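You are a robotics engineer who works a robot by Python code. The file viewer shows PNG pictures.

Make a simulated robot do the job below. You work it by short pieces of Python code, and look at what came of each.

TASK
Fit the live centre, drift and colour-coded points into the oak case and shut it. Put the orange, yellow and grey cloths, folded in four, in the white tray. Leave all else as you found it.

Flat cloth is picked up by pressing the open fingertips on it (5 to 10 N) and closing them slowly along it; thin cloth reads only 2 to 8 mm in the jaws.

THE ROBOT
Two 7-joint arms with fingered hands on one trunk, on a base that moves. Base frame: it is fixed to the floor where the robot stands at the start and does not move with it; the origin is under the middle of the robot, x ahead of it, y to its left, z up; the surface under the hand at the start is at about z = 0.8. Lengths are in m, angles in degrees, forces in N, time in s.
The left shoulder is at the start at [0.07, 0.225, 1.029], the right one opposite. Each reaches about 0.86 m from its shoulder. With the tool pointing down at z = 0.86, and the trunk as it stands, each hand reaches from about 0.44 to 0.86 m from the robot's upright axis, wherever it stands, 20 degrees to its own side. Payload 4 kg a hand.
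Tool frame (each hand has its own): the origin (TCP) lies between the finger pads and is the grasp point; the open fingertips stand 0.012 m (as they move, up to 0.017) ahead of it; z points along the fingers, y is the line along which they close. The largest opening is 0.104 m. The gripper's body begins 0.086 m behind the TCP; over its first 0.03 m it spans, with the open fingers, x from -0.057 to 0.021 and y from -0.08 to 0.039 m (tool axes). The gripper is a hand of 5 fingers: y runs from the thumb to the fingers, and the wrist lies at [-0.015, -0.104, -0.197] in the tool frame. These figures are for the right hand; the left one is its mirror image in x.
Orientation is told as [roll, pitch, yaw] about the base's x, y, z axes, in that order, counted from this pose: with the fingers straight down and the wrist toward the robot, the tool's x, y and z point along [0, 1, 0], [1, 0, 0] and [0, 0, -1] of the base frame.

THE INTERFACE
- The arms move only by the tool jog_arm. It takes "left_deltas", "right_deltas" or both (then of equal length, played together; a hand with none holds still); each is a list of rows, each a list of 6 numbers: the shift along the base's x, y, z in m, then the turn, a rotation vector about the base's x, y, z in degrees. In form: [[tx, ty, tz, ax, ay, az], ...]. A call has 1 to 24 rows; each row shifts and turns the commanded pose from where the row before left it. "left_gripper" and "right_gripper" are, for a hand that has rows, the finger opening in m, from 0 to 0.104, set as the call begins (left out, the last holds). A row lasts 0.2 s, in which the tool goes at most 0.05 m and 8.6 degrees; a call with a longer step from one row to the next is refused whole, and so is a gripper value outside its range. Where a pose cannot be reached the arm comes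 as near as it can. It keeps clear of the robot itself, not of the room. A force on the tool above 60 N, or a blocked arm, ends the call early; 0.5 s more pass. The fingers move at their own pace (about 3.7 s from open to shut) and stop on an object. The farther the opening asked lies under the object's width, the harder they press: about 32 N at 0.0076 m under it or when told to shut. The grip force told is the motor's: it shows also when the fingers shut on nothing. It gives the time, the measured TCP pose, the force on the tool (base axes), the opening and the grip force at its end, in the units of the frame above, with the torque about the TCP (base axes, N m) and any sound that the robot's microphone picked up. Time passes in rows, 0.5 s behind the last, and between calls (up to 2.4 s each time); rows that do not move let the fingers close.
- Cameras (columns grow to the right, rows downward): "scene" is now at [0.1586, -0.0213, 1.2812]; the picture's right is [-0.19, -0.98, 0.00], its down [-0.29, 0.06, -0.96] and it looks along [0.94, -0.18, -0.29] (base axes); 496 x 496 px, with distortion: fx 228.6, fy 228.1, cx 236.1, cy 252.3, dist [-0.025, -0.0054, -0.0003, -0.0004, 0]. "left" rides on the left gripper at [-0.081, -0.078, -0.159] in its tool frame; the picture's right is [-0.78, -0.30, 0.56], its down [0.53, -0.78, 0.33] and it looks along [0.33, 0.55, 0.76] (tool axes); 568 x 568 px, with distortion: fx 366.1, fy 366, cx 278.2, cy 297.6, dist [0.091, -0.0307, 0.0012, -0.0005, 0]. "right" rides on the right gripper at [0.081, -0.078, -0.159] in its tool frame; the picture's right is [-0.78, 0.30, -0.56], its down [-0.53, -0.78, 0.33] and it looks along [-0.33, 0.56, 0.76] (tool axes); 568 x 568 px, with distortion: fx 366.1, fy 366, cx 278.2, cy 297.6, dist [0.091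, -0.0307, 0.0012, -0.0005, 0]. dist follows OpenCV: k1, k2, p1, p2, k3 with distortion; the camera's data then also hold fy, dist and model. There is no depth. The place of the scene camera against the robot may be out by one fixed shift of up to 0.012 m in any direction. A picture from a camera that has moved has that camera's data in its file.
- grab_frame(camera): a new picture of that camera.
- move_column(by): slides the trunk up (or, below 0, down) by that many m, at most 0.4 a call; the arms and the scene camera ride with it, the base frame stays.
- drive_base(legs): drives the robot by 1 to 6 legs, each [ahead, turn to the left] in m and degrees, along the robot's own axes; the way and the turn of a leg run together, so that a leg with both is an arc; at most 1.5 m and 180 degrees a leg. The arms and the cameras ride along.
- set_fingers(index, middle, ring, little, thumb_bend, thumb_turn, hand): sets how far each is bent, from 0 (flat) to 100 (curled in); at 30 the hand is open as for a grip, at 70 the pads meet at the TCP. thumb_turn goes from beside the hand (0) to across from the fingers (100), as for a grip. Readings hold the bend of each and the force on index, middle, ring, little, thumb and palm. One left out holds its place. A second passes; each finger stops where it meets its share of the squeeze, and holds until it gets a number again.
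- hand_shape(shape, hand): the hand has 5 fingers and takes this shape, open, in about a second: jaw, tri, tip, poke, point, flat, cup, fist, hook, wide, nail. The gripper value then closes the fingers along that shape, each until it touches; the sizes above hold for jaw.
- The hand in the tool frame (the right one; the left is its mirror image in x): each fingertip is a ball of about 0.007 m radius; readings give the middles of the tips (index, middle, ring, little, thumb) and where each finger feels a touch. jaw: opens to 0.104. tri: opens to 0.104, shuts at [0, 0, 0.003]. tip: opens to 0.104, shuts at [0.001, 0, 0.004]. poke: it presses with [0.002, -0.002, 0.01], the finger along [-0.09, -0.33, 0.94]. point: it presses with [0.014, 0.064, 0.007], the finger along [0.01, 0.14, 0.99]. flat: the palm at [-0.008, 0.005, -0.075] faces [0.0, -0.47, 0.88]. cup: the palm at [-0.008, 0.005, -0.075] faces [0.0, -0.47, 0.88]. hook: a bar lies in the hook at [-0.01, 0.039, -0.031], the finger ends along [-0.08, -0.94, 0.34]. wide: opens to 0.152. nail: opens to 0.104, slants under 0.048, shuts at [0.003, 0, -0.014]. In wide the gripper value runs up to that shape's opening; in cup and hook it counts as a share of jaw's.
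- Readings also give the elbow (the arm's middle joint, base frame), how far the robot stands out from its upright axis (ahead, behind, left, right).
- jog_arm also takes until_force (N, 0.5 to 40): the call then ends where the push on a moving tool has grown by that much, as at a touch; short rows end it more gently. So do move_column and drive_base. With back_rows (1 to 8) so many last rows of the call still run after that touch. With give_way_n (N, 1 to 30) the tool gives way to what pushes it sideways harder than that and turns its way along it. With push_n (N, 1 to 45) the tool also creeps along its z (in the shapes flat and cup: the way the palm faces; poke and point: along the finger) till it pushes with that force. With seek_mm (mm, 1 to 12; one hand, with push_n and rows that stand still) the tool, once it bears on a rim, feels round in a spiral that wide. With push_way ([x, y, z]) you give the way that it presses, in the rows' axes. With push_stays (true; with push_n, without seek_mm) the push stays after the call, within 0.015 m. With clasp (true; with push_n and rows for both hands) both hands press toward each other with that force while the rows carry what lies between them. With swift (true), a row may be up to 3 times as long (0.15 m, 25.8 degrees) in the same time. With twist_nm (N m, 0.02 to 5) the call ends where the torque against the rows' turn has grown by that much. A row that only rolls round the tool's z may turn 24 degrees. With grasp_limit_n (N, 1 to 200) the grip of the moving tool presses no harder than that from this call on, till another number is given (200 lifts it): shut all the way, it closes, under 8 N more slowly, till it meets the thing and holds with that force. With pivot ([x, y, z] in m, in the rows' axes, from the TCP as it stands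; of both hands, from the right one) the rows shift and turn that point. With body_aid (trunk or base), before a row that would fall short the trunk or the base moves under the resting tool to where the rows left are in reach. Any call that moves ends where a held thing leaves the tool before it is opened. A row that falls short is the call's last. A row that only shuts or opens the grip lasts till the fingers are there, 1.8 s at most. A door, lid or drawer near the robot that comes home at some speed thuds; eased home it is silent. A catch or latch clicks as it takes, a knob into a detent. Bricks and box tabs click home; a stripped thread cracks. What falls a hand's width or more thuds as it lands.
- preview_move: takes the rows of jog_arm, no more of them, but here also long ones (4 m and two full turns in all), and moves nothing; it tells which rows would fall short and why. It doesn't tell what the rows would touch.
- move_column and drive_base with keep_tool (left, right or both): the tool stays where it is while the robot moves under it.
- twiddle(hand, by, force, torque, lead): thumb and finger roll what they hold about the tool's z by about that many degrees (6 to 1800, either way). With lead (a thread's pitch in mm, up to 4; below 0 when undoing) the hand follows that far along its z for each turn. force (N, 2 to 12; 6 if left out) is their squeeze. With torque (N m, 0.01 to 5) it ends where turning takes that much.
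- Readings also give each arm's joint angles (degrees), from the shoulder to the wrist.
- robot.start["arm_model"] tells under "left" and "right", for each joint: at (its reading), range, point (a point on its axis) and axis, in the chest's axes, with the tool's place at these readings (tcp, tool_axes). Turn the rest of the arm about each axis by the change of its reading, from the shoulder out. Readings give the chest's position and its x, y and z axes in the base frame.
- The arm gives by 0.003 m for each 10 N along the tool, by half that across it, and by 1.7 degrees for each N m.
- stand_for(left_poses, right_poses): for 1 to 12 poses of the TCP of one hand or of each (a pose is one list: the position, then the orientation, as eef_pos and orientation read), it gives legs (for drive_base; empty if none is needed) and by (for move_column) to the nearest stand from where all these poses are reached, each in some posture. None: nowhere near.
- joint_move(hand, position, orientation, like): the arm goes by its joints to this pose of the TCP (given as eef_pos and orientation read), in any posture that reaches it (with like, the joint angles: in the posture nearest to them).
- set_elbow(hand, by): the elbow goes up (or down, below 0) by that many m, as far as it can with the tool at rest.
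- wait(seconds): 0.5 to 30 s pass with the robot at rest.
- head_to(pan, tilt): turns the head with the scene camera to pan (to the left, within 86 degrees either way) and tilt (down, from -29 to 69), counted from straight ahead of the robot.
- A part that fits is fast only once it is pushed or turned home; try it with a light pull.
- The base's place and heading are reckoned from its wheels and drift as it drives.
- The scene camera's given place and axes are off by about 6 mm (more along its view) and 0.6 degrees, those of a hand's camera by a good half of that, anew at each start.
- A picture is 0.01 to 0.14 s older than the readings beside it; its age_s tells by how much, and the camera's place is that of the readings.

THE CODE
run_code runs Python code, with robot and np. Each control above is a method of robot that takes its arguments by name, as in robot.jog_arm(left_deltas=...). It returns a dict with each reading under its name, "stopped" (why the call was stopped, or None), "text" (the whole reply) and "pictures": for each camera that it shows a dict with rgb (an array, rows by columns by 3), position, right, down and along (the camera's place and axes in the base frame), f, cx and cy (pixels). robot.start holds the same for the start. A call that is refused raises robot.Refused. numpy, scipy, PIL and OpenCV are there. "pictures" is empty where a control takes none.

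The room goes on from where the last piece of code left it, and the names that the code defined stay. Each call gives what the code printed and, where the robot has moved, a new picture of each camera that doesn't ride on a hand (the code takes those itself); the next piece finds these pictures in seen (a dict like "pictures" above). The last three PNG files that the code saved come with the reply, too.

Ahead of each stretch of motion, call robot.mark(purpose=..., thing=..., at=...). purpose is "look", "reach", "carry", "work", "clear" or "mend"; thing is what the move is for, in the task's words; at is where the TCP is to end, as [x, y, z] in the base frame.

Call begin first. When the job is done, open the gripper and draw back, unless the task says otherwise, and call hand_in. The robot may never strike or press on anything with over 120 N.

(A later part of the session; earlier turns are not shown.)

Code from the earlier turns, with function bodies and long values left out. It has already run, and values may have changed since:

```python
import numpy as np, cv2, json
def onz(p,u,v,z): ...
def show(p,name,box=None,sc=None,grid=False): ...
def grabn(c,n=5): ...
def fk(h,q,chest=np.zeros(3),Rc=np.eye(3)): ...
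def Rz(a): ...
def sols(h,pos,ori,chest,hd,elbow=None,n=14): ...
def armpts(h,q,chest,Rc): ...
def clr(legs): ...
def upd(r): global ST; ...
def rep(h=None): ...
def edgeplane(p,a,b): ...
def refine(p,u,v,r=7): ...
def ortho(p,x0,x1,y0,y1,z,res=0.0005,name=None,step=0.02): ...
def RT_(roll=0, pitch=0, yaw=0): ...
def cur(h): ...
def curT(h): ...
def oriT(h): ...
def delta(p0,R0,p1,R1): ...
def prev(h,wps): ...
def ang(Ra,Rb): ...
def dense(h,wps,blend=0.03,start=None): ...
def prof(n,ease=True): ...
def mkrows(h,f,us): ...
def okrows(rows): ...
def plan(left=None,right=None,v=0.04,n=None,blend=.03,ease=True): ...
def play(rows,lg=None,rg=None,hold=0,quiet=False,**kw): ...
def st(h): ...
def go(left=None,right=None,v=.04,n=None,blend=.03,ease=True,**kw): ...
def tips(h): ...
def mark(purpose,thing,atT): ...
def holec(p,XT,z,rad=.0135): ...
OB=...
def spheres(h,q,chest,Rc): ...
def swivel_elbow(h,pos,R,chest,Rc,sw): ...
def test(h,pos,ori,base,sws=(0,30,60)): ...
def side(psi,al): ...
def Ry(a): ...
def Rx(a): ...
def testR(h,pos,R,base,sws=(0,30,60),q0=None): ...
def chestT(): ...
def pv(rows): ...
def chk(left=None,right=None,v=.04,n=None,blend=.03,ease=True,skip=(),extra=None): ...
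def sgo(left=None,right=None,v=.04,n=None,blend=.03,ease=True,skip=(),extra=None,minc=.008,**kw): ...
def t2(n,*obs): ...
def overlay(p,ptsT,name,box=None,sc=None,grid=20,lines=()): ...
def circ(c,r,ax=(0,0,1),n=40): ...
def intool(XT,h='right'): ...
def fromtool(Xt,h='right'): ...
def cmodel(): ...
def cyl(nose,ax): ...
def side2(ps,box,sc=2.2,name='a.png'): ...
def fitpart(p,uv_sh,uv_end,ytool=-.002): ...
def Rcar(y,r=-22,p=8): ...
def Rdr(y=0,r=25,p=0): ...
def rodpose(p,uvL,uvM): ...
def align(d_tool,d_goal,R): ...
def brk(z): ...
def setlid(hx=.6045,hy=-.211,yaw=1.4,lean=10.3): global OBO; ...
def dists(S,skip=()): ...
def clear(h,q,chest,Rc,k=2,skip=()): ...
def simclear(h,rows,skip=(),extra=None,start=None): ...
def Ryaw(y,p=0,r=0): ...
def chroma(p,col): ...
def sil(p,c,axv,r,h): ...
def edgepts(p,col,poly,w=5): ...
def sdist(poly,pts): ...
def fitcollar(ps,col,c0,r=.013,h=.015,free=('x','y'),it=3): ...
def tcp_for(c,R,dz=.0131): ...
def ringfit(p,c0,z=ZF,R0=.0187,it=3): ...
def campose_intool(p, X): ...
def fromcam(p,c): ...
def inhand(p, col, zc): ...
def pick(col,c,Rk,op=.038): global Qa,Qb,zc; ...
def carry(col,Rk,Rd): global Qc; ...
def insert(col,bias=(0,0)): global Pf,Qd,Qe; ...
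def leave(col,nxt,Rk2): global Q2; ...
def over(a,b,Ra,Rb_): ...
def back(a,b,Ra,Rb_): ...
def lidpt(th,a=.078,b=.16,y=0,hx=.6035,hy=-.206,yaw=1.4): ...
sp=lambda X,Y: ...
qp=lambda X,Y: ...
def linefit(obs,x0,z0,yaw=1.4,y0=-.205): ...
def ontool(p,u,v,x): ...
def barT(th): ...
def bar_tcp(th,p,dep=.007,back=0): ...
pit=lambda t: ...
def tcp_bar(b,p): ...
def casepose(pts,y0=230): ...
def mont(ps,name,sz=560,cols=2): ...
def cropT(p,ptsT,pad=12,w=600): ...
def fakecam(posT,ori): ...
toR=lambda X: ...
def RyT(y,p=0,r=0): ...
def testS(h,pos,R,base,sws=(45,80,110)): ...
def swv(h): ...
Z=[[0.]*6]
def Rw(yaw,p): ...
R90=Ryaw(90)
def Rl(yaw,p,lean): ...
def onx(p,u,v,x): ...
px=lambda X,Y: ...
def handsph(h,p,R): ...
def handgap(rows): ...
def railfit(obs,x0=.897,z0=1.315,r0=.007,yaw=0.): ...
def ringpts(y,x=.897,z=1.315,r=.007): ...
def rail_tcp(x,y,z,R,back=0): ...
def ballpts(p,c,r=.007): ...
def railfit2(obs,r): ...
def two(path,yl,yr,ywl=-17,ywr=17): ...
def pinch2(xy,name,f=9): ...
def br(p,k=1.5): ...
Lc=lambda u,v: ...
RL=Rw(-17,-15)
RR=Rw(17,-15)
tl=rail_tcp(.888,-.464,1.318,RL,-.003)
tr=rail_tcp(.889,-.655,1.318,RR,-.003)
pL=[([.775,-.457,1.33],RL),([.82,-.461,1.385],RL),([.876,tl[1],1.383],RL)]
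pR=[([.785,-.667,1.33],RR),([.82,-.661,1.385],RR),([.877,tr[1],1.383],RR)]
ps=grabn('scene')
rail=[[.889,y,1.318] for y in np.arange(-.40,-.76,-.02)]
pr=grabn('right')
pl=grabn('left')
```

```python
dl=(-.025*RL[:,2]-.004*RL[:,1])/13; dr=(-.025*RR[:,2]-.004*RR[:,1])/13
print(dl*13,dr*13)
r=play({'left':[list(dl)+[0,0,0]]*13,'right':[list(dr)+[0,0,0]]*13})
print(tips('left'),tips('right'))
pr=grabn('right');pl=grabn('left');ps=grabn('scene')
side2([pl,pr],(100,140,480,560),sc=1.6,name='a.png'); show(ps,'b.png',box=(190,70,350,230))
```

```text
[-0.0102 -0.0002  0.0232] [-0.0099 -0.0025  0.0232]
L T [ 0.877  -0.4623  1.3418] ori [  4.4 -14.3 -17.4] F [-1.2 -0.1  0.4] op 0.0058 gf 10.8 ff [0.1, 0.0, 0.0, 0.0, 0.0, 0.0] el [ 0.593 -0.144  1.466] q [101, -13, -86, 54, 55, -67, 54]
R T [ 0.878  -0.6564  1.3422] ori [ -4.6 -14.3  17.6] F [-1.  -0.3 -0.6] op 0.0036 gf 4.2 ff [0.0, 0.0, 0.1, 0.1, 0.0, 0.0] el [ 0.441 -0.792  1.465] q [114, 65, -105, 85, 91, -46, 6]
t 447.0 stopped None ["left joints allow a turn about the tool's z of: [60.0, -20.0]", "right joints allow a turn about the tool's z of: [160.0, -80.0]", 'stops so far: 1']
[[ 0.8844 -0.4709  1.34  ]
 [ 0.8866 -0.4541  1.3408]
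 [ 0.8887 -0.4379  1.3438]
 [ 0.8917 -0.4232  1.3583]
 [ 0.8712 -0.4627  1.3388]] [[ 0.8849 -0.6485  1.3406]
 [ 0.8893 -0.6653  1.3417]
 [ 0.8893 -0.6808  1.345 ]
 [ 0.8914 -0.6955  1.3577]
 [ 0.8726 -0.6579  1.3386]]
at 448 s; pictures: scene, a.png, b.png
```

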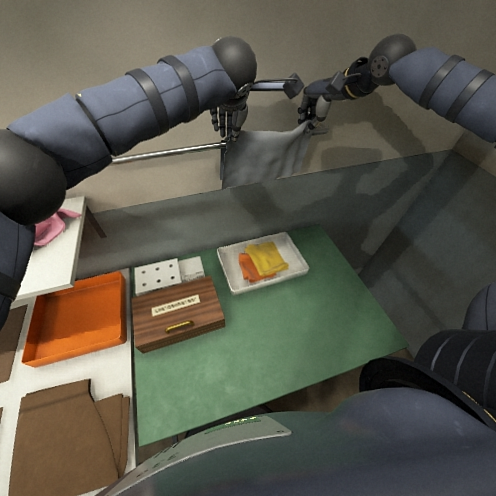

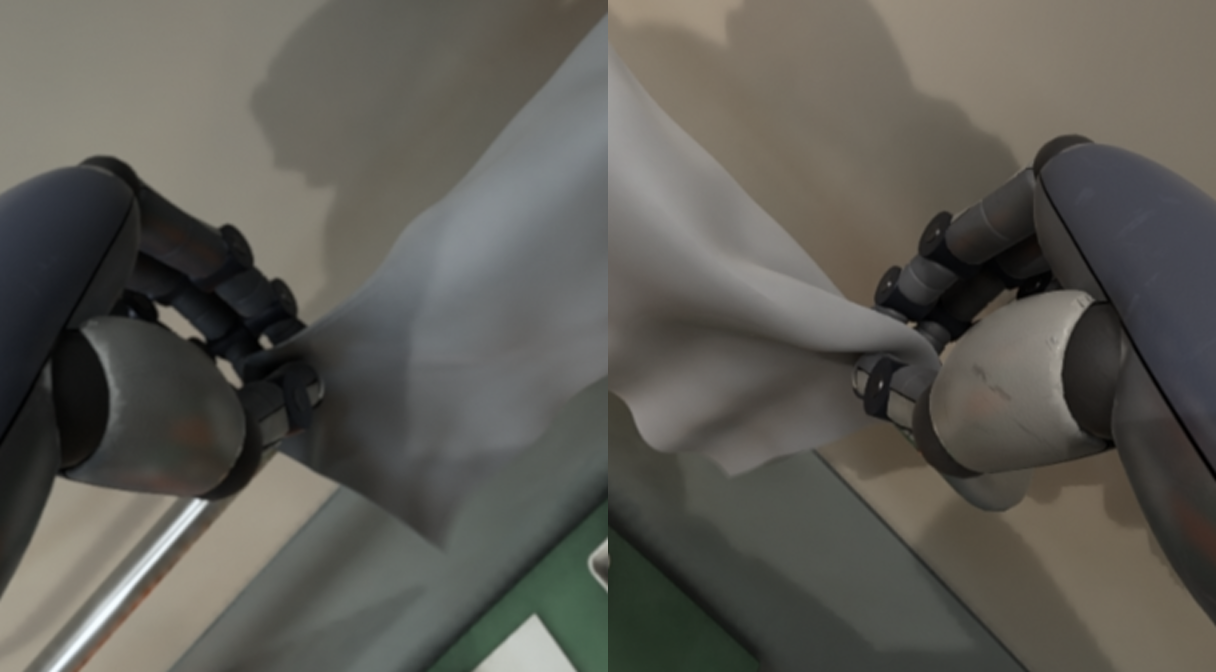

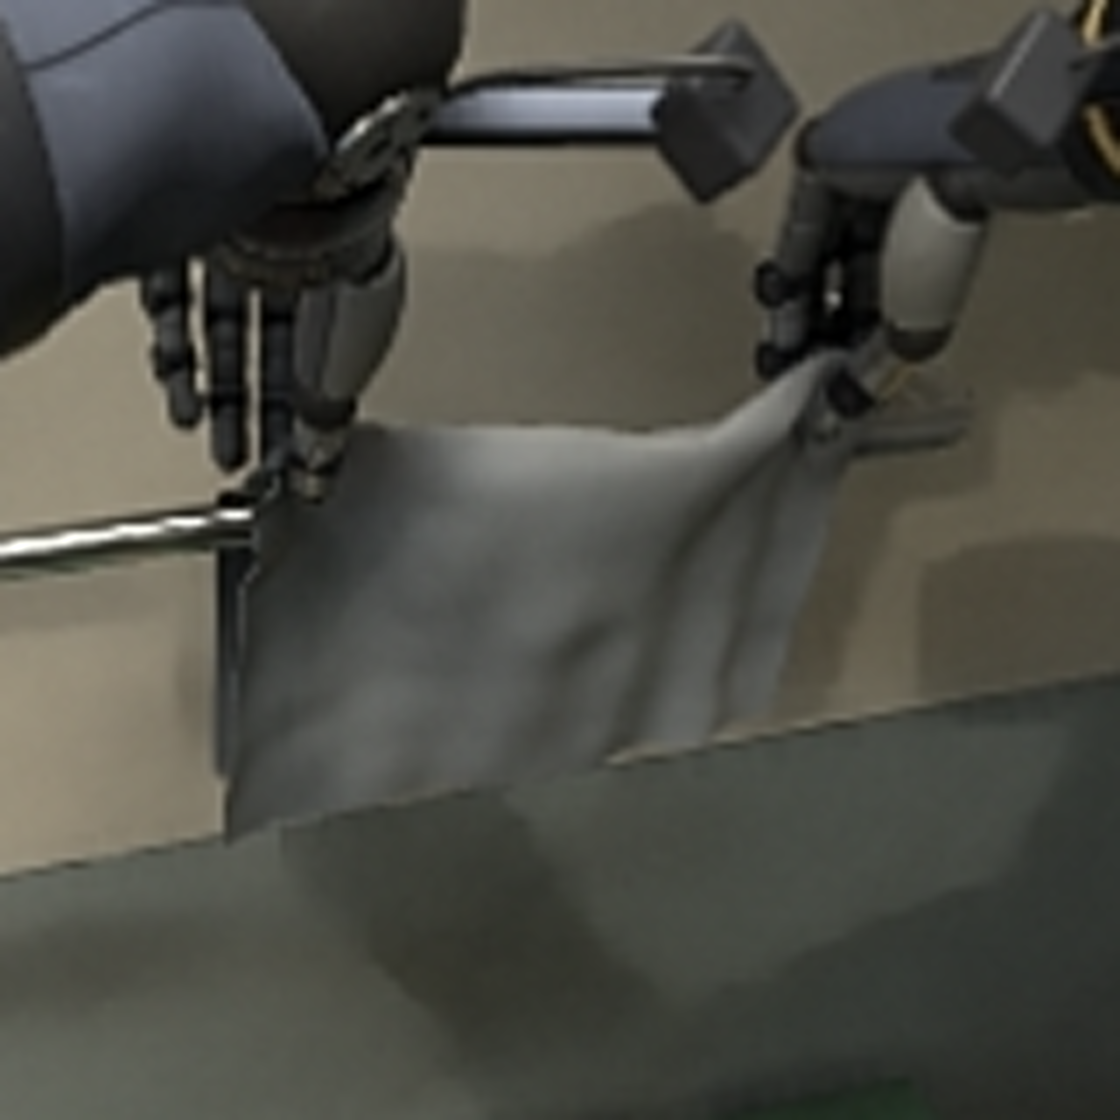

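```python
mark('carry','grey cloth',[.74,-.657,1.48])
yl,yr=-.456,-.660
pL=[([.872,-.459,1.375],RL),([.855,yl,1.44],RL),([.815,yl,1.475],Rw(-17,-13)),([.74,yl+.004,1.47],Rw(-17,-10))]
pR=[([.873,-.659,1.375],RR),([.855,yr,1.44],RR),([.815,yr,1.475],Rw(17,-13)),([.74,yr+.004,1.47],Rw(17,-10))]
rows,ok,mc=chk(left=pL,right=pR,v=.022,skip=('rail','cloths')); print(handgap(rows))
print(two([(.72,1.27,-8,.01)],yl=-.432,yr=-.637))
```

```text
13 rows: every row is in reach
   left [(0.087, 'wall', 'finger', 0), (0.263, 'shelf', 'upper', 0), (0.265, 'rbrR', 'finger', 0), (0.275, 'rbrL', 'upper', 0)] [115, -8, -75, 72, 68, -89, 61] [0.57, -0.12, 1.55]
   right [(0.054, 'rbrR', 'finger', 0), (0.058, 'post', 'upper', 12), (0.086, 'wall', 'finger', 0), (0.118, 'fence', 'upper', 12)] [134, 74, -98, 98, 97, -76, 10] [0.38, -0.82, 1.48]
(0.033, 0)
{'left': [([0.72, -0.422, 1.27], array([[ 0.1622,  0.9771,  0.138 ],
       [ 0.9859, -0.1663,  0.0182],
       [ 0.0407,  0.1331, -0.9903]]))], 'right': [([0.72, -0.627, 1.27], array([[-0.4119,  0.9007,  0.138 ],
       [ 0.9103,  0.4135,  0.0182],
       [-0.0407,  0.1331, -0.9903]]))]}
at 448 s; pictures: scene
```

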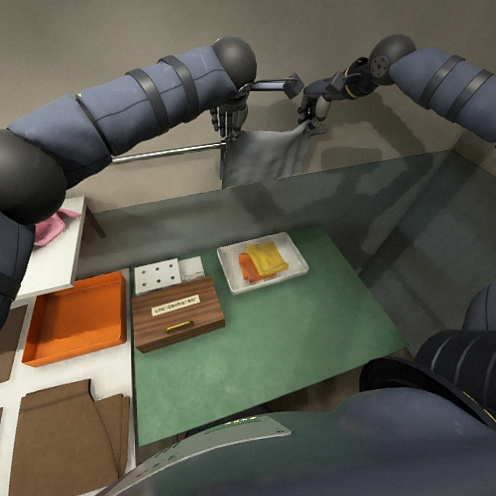

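```python
r=sgo(left=pL,right=pR,v=.022,skip=('rail','cloths'),lg=0,rg=0,grasp_limit_n=200)
pr=grabn('right');pl=grabn('left');ps=grabn('scene')
side2([pl,pr],(0,0,568,568),sc=1.1,name='a.png'); show(ps,'b.png',box=(150,0,400,250))
```

```text
13 rows: every row is in reach
   left [(0.087, 'wall', 'finger', 0), (0.263, 'shelf', 'upper', 0), (0.265, 'rbrR', 'finger', 0), (0.275, 'rbrL', 'upper', 0)] [115, -8, -75, 72, 68, -89, 61] [0.57, -0.12, 1.55]
   right [(0.054, 'rbrR', 'finger', 0), (0.058, 'post', 'upper', 12), (0.086, 'wall', 'finger', 0), (0.118, 'fence', 'upper', 12)] [134, 74, -98, 98, 97, -76, 10] [0.38, -0.82, 1.48]
L T [ 0.7411 -0.4515  1.4694] ori [  2.7  -9.6 -17. ] F [-0.1 -1.7  0.6] op 0.0 gf 32.0 ff [0.1, 0.0, 0.0, 0.0, 0.0, 0.0] el [ 0.552 -0.108  1.586] q [123, -6, -86, 72, 79, -81, 64]
R T [ 0.7408 -0.6563  1.4691] ori [-3.  -9.6 17.1] F [-1.9  1.8  1.5] op 0.0018 gf 14.4 ff [0.0, 0.0, 0.1, 0.0, 0.0, 0.1] el [ 0.376 -0.816  1.481] q [134, 74, -99, 98, 97, -76, 10]
t 452.4 stopped None ["left joints allow a turn about the tool's z of: [90.0, -30.0]", "right joints allow a turn about the tool's z of: [150.0, -100.0]", 'stops so far: 1']
at 453 s; pictures: scene, a.png, b.png
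```

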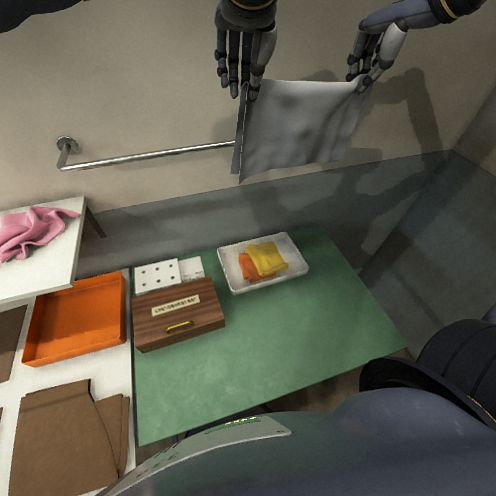

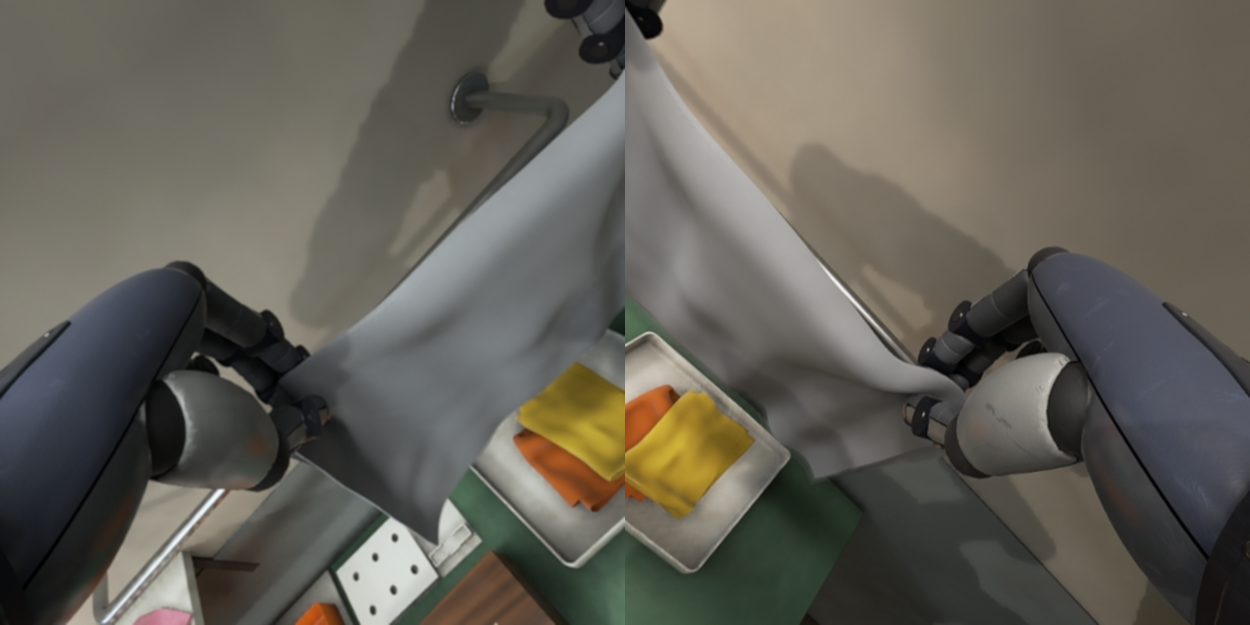

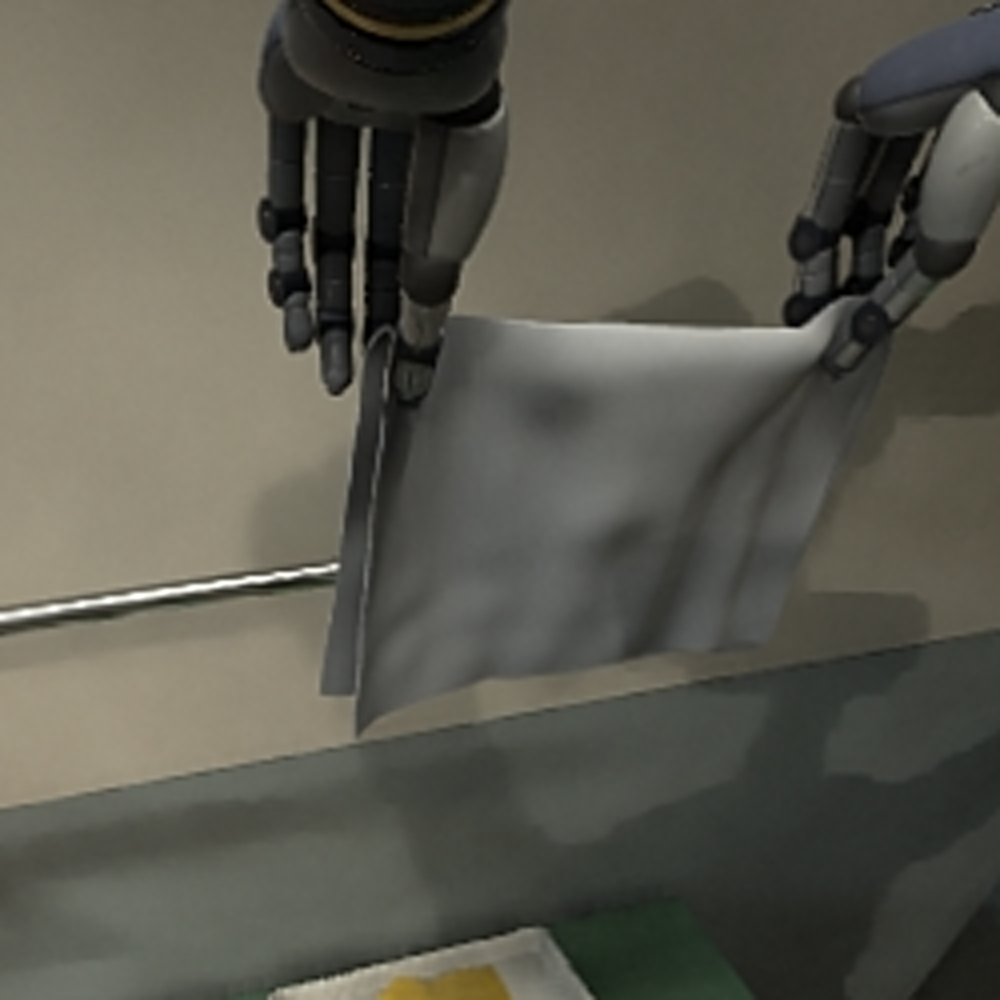

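```python
OB.pop('cloths',None)
P1=two([(.72,1.27,-8,-.010),(.722,1.06,-8,0),(.722,.985,-8,0)],yl=-.432,yr=-.637)
rows,ok,mc=chk(**P1,v=.04); print(handgap(rows))
P2=two([(.72,1.27,-8,-.010),(.722,1.06,-8,0),(.722,.975,-8),(.70,.948,-8),(.645,.90,-9),(.59,.852,-9),(.55,.824,-9)],yl=-.432,yr=-.637)
rows,ok,mc=chk(**P2,v=.04); print(handgap(rows))
print(swv('right'),swv('left'))
```

```text
14 rows: every row is in reach
   left [(0.106, 'case', 'finger', 13), (0.119, 'rail', 'finger', 5), (0.128, 'wtray', 'finger', 13), (0.135, 'shelf', 'upper', 13)] [79, -10, -123, 79, 31, -60, 104] [0.6, -0.13, 1.33]
   right [(0.036, 'post', 'upper', 6), (0.094, 'fence', 'upper', 6), (0.119, 'rail', 'finger', 5), (0.128, 'wtray', 'finger', 13)] [71, 73, -113, 103, 13, -19, 72] [0.4, -0.81, 1.36]
(0.042, 0)
20 rows: every row is in reach
   left [(0.013, 'table', 'finger', 19), (0.026, 'case', 'finger', 16), (0.087, 'wtray', 'finger', 14), (0.115, 'shelf', 'upper', 15)] [52, -18, -138, 72, 10, -72, 122] [0.52, -0.17, 1.2]
   right [(0.012, 'table', 'finger', 19), (0.036, 'post', 'upper', 5), (0.086, 'wtray', 'finger', 14), (0.094, 'fence', 'upper', 6)] [21, 69, -93, 96, -60, -31, 130] [0.34, -0.81, 1.28]
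(0.042, 0)
(74, [(0.058, 'post', 'upper'), (0.118, 'fence', 'upper')]) (110, [(0.232, 'wall', 'hand'), (0.235, 'rail', 'hand')])
at 454 s; pictures: scene
```

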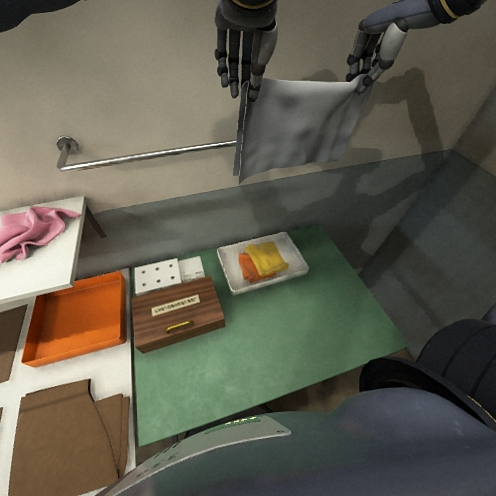

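```python
print(onx(ps,239.5,184,.735),onx(ps,230.5,173.5,.755),onx(ps,341,161,.74))
mark('carry','grey cloth',[.55,-.637,.824])
P1=two([(.72,1.27,-8,-.006),(.722,1.06,-8,0),(.722,.975,-8,0)],yl=-.432,yr=-.637)
r=sgo(**P1,v=.04)
print(swv('right'),swv('left'))
pr=grabn('right');pl=grabn('left');ps=grabn('scene')
side2([pl,pr],(0,0,568,568),sc=1.1,name='a.png'); show(ps,'b.png',box=(180,170,380,370))
```

```text
[ 0.735  -0.4319  1.307 ] [ 0.755  -0.4183  1.3222] [ 0.74   -0.6772  1.3165]
15 rows: every row is in reach
   left [(0.097, 'case', 'finger', 14), (0.118, 'rail', 'finger', 5), (0.118, 'wtray', 'finger', 14), (0.131, 'shelf', 'upper', 14)] [78, -10, -124, 78, 30, -60, 104] [0.59, -0.13, 1.33]
   right [(0.037, 'post', 'upper', 6), (0.094, 'fence', 'upper', 6), (0.118, 'wtray', 'finger', 14), (0.119, 'rail', 'finger', 5)] [69, 72, -111, 102, 10, -18, 74] [0.4, -0.81, 1.36]
L T [ 0.7213 -0.4326  0.9753] ori [  2.7  -7.8 -17.5] F [-0.5 -1.   1. ] op 0.0 gf 32.0 ff [0.0, 0.1, 0.1, 0.0, 0.1, 0.1] el [ 0.547 -0.087  1.215] q [55, -3, -94, 78, 11, -69, 77]
R T [ 0.7214 -0.6368  0.9753] ori [-2.1 -7.5 17.2] F [-0.7  0.9 -0.2] op 0.0 gf 15.0 ff [0.0, 0.0, 0.0, 0.0, 0.0, 0.1] el [ 0.404 -0.812  1.36 ] q [71, 72, -114, 101, 9, -18, 77]
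t 457.9 stopped None ["left joints allow a turn about the tool's z of: [60.0, -30.0]", "right joints allow a turn about the tool's z of: [160.0, -300.0]", 'stops so far: 1']
(116, [(0.067, 'post', 'upper'), (0.127, 'fence', 'upper')]) (68, [(0.08, 'shelf', 'upper'), (0.147, 'case', 'hand')])
at 458 s; pictures: scene, a.png, b.png
```

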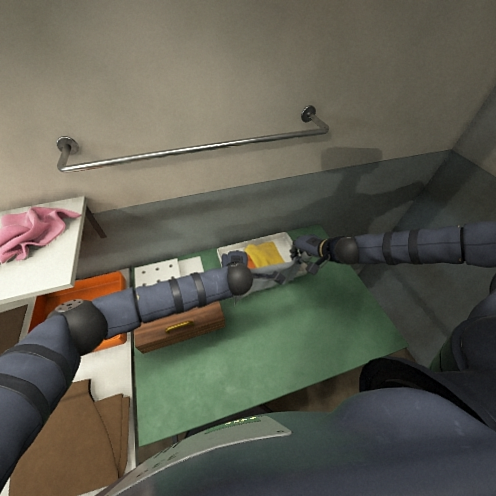

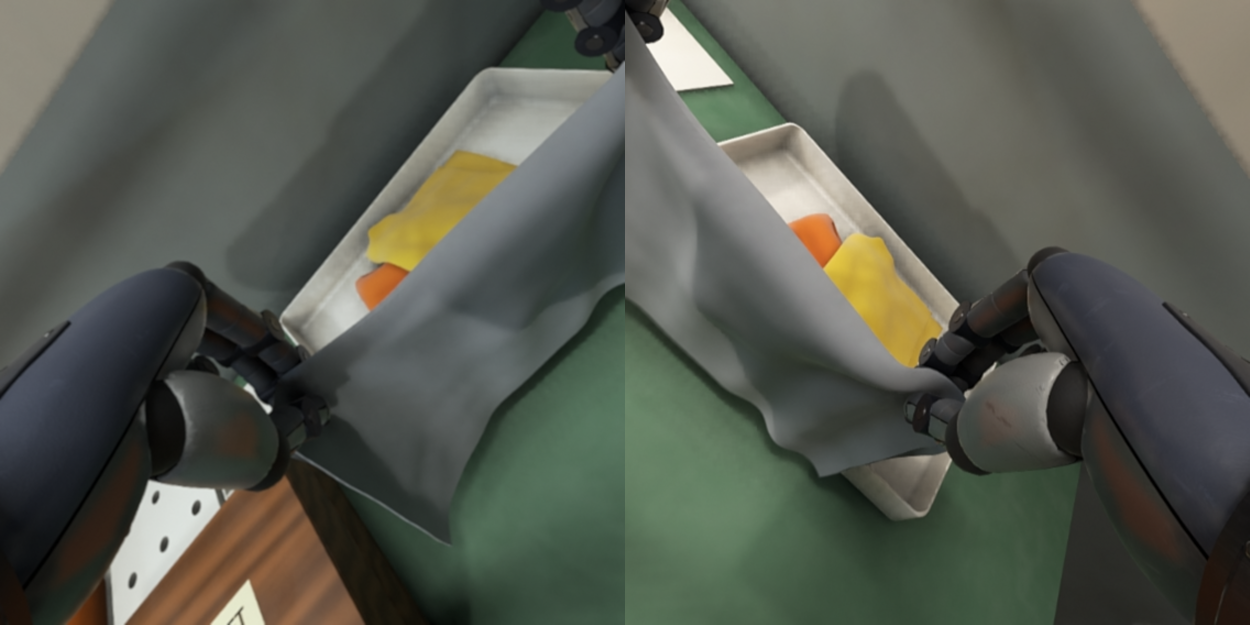

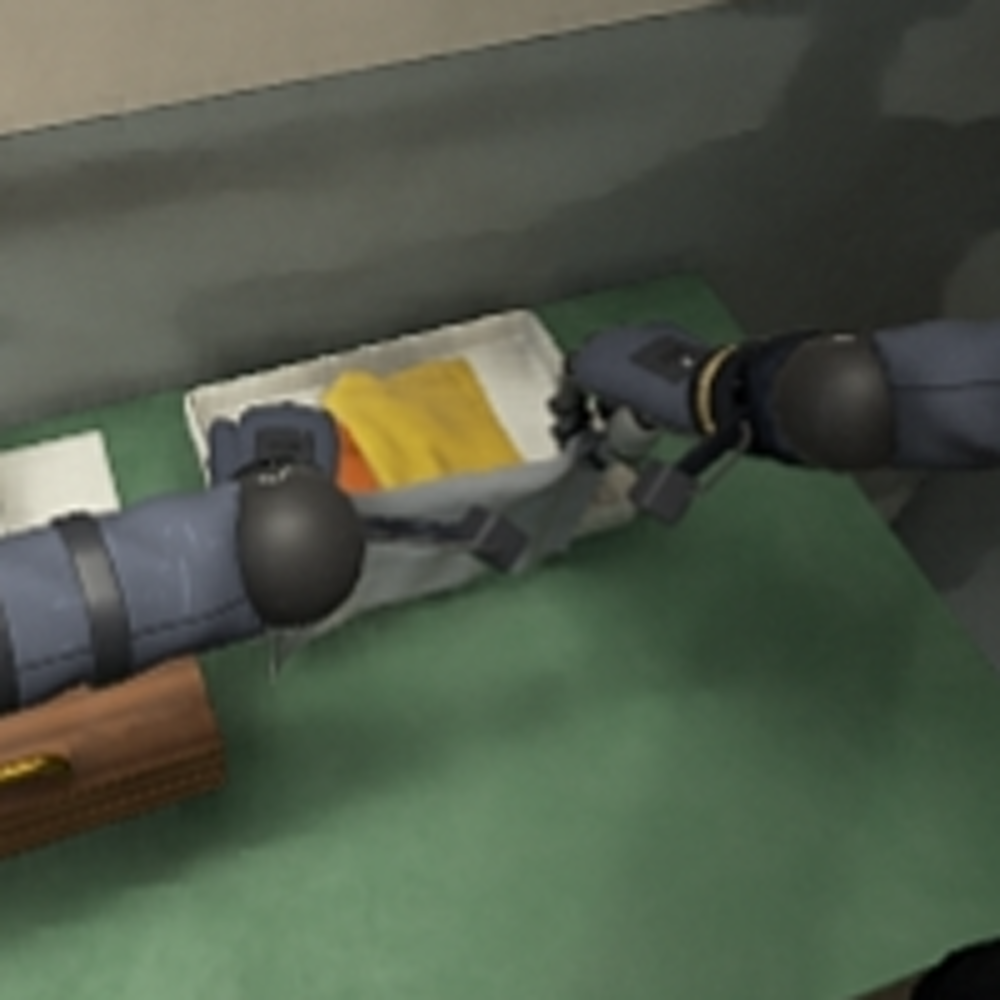

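```python
print(t2('cornerL',(pl,413.8,488.5),(ps,234.6,306.4)))
for z in (.81,.82): print(z,[np.round(onz(pl,u+4.8,v-6.5,z),3).tolist() for u,v in [(409,495),(420,430),(450,373),(500,325),(560,265)]],[np.round(onz(pr,u,v,z),3).tolist() for u,v in [(178,433),(140,405),(120,370),(60,325),(5,275)]])
print(tips('left'))
show(pl,'a.png',box=(200,280,480,560))
```

```text
cornerL [ 0.686  -0.4052  0.8217] [0.0023, 0.0023]
[ 0.686  -0.4052  0.8217]
0.81 [[0.734, -0.31, 0.81], [0.765, -0.345, 0.81], [0.786, -0.392, 0.81], [0.793, -0.443, 0.81], [0.803, -0.502, 0.81]] [[0.812, -0.558, 0.81], [0.801, -0.52, 0.81], [0.806, -0.487, 0.81], [0.792, -0.432, 0.81], [0.785, -0.381, 0.81]]
0.82 [[0.731, -0.313, 0.82], [0.762, -0.347, 0.82], [0.782, -0.392, 0.82], [0.789, -0.442, 0.82], [0.798, -0.498, 0.82]] [[0.807, -0.557, 0.82], [0.797, -0.519, 0.82], [0.802, -0.488, 0.82], [0.788, -0.434, 0.82], [0.781, -0.385, 0.82]]
[[ 0.7297 -0.4404  0.9728]
 [ 0.7279 -0.4236  0.9729]
 [ 0.7302 -0.4071  0.9759]
 [ 0.7334 -0.3924  0.9888]
 [ 0.7189 -0.4348  0.9751]]
at 458 s; pictures: a.png
```

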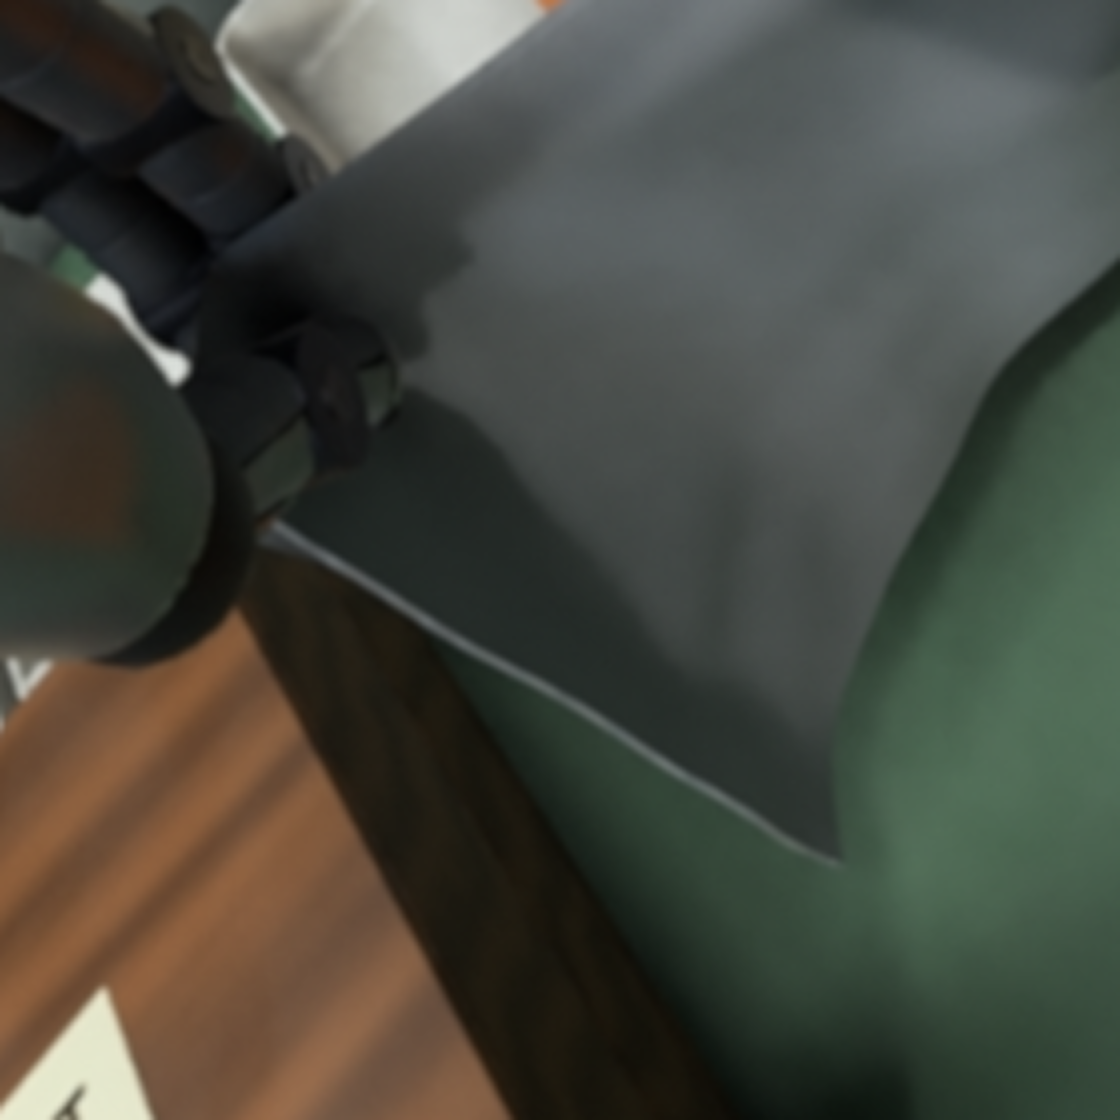

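```python
P2=two([(.70,.948,-8),(.645,.90,-9),(.59,.852,-9),(.55,.824,-9)],yl=-.432,yr=-.637)
r=sgo(**P2,v=.026)
print(swv('right'),swv('left'))
pr=grabn('right');pl=grabn('left');ps=grabn('scene')
side2([pl,pr],(0,0,568,568),sc=1.1,name='a.png'); show(ps,'b.png',box=(180,200,380,400))
```

```text
11 rows: every row is in reach
   left [(0.013, 'table', 'finger', 10), (0.026, 'case', 'finger', 6), (0.082, 'shelf', 'upper', 0), (0.087, 'wtray', 'finger', 3)] [33, -6, -109, 72, -13, -71, 97] [0.45, -0.1, 1.13]
   right [(0.012, 'table', 'finger', 10), (0.047, 'post', 'upper', 10), (0.086, 'wtray', 'finger', 3), (0.106, 'fence', 'upper', 10)] [23, 69, -96, 95, -60, -32, 130] [0.35, -0.8, 1.28]
L T [ 0.5497 -0.4315  0.8247] ori [  2.6  -8.2 -17. ] F [ 0.3 -0.8  0.8] op 0.0 gf 32.1 ff [0.0, 0.1, 0.0, 0.1, 0.0, 0.0] el [ 0.396 -0.093  1.099] q [21, -3, -92, 73, -25, -67, 84]
R T [ 0.55   -0.6364  0.8242] ori [-2.7 -8.3 17.3] F [-0.7  2.  -0.4] op 0.0 gf 14.3 ff [0.1, 0.1, 0.0, 0.0, 0.0, 0.1] el [ 0.338 -0.806  1.276] q [19, 69, -90, 96, -59, -30, 128]
t 461.7 stopped None ["left joints allow a turn about the tool's z of: [90.0, -10.0]", "right joints allow a turn about the tool's z of: [310.0, -20.0]", 'stops so far: 1']
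(140, [(0.044, 'post', 'upper'), (0.102, 'fence', 'upper')]) (32, [(0.062, 'case', 'hand'), (0.138, 'chandle', 'hand')])
at 462 s; pictures: scene, a.png, b.png
```

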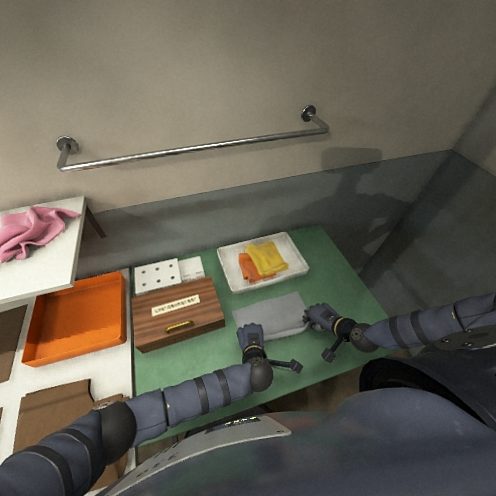

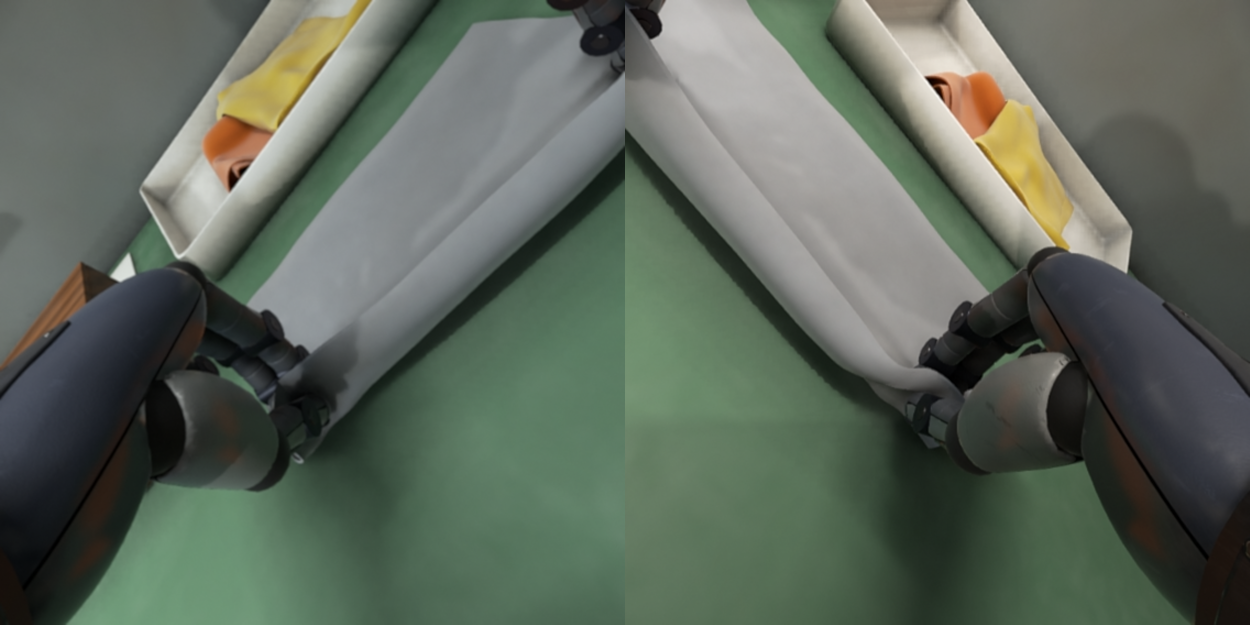

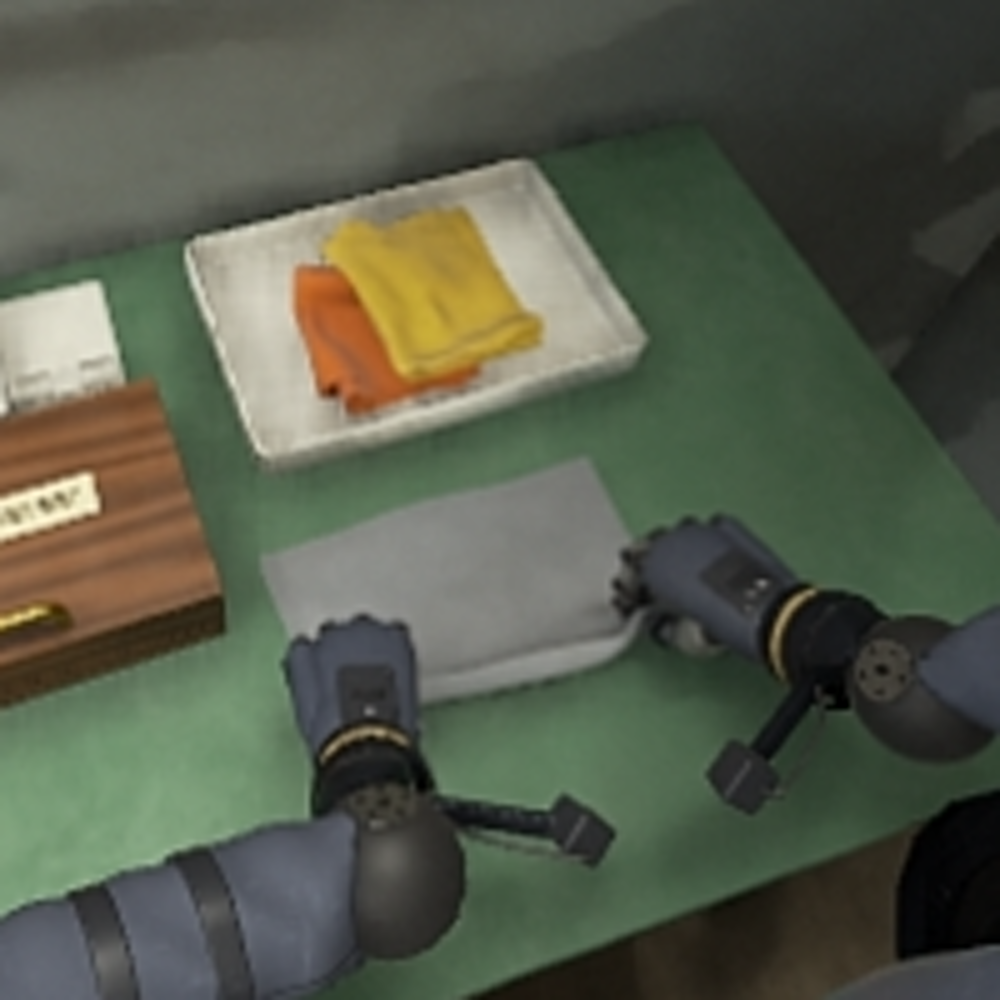

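```python
mark('clear','grey cloth',[.545,-.637,.865])
r=play({'left':Z*3,'right':Z*3},lg=.026,rg=.026)
pL=[([.545,-.432,.865],Rw(-17,-9)),([.56,-.39,.98],Ryaw(-18,-10)),([.62,-.32,1.08],Ryaw(-20,-10)),([.66,-.28,1.14],Ryaw(-20,-10))]
pR=[([.545,-.637,.865],Rw(17,-9)),([.58,-.60,.925],Ryaw(48,-5)),([.61,-.535,.955],R90)]
rows,ok,mc=chk(left=pL,right=pR,v=.035,skip=('table',)); print(handgap(rows))
```

```text
L T [ 0.5498 -0.4315  0.8246] ori [  2.6  -8.2 -17. ] F [ 0.2 -0.5  0.8] op 0.0266 gf 0.0 ff [0.1, 0.0, 0.1, 0.0, 0.0, 0.0] el [ 0.396 -0.093  1.099] q [21, -3, -92, 73, -25, -67, 84]
R T [ 0.5499 -0.6365  0.8242] ori [-2.7 -8.3 17.3] F [-0.7  1.5 -0.4] op 0.0259 gf 0.1 ff [0.0, 0.1, 0.0, 0.0, 0.1, 0.0] el [ 0.338 -0.806  1.276] q [19, 69, -90, 96, -59, -30, 128]
t 463.0 stopped None ["left joints allow a turn about the tool's z of: [90.0, -10.0]", "right joints allow a turn about the tool's z of: [310.0, -20.0]", 'stops so far: 1']
16 rows: every row is in reach
   left [(0.047, 'case', 'finger', 0), (0.114, 'shelf', 'upper', 15), (0.119, 'chandle', 'finger', 5), (0.152, 'wtray', 'finger', 0)] [44, 23, -64, 128, 15, -92, 55] [0.5, 0.06, 1.19]
   right [(0.039, 'post', 'upper', 2), (0.098, 'fence', 'upper', 3), (0.137, 'wtray', 'finger', 10), (0.164, 'case', 'finger', 15)] [54, 66, -91, 100, -70, 42, 103] [0.41, -0.8, 1.32]
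(0.042, 0)
at 463 s; pictures: scene
```

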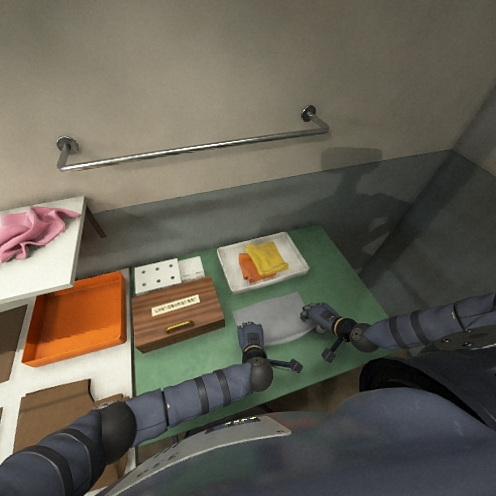

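```python
mark('reach','grey cloth',[.61,-.535,.955])
r=sgo(left=pL,right=pR,v=.035,skip=('table',),rg=.055)
print(swv('right'),swv('left'))
pr=grabn('right');pl=grabn('left');ps=grabn('scene')
ortho(pr,.48,.76,-.72,-.36,.803,res=.0004,name='a.png');ortho(pl,.48,.76,-.72,-.36,.803,res=.0004,name='b.png');ortho(ps,.48,.76,-.72,-.36,.803,res=.0004,name='c.png')
```

```text
16 rows: every row is in reach
   left [(0.047, 'case', 'finger', 0), (0.114, 'shelf', 'upper', 15), (0.119, 'chandle', 'finger', 5), (0.152, 'wtray', 'finger', 0)] [44, 23, -64, 128, 15, -92, 55] [0.5, 0.06, 1.19]
   right [(0.039, 'post', 'upper', 2), (0.098, 'fence', 'upper', 3), (0.137, 'wtray', 'finger', 10), (0.164, 'case', 'finger', 15)] [54, 66, -91, 100, -70, 42, 103] [0.41, -0.8, 1.32]
L T [ 0.6604 -0.2795  1.1403] ori [ -0.2 -10.  -19.8] F [-0.3 -1.6  0.3] op 0.0266 gf 0.0 ff [0.1, 0.0, 0.0, 0.0, 0.1, 0.0] el [0.498 0.062 1.189] q [44, 23, -64, 128, 15, -92, 55]
R T [ 0.6101 -0.5354  0.9555] ori [-0.3  0.1 89.8] F [-0.7 -0.1 -1.2] op 0.0544 gf 0.0 ff [0.0, 0.0, 0.0, 0.0, 0.1, 0.0] el [ 0.412 -0.799  1.317] q [53, 67, -90, 100, -70, 42, 103]
t 466.6 stopped None ["left joints allow a turn about the tool's z of: [240.0, -30.0]", "right joints allow a turn about the tool's z of: [20.0, -240.0]", 'stops so far: 1']
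(104, [(0.072, 'post', 'upper'), (0.132, 'fence', 'upper')]) (52, [(0.114, 'shelf', 'upper'), (0.209, 'rail', 'hand')])
at 467 s; pictures: scene, a.png, b.png, c.png
```

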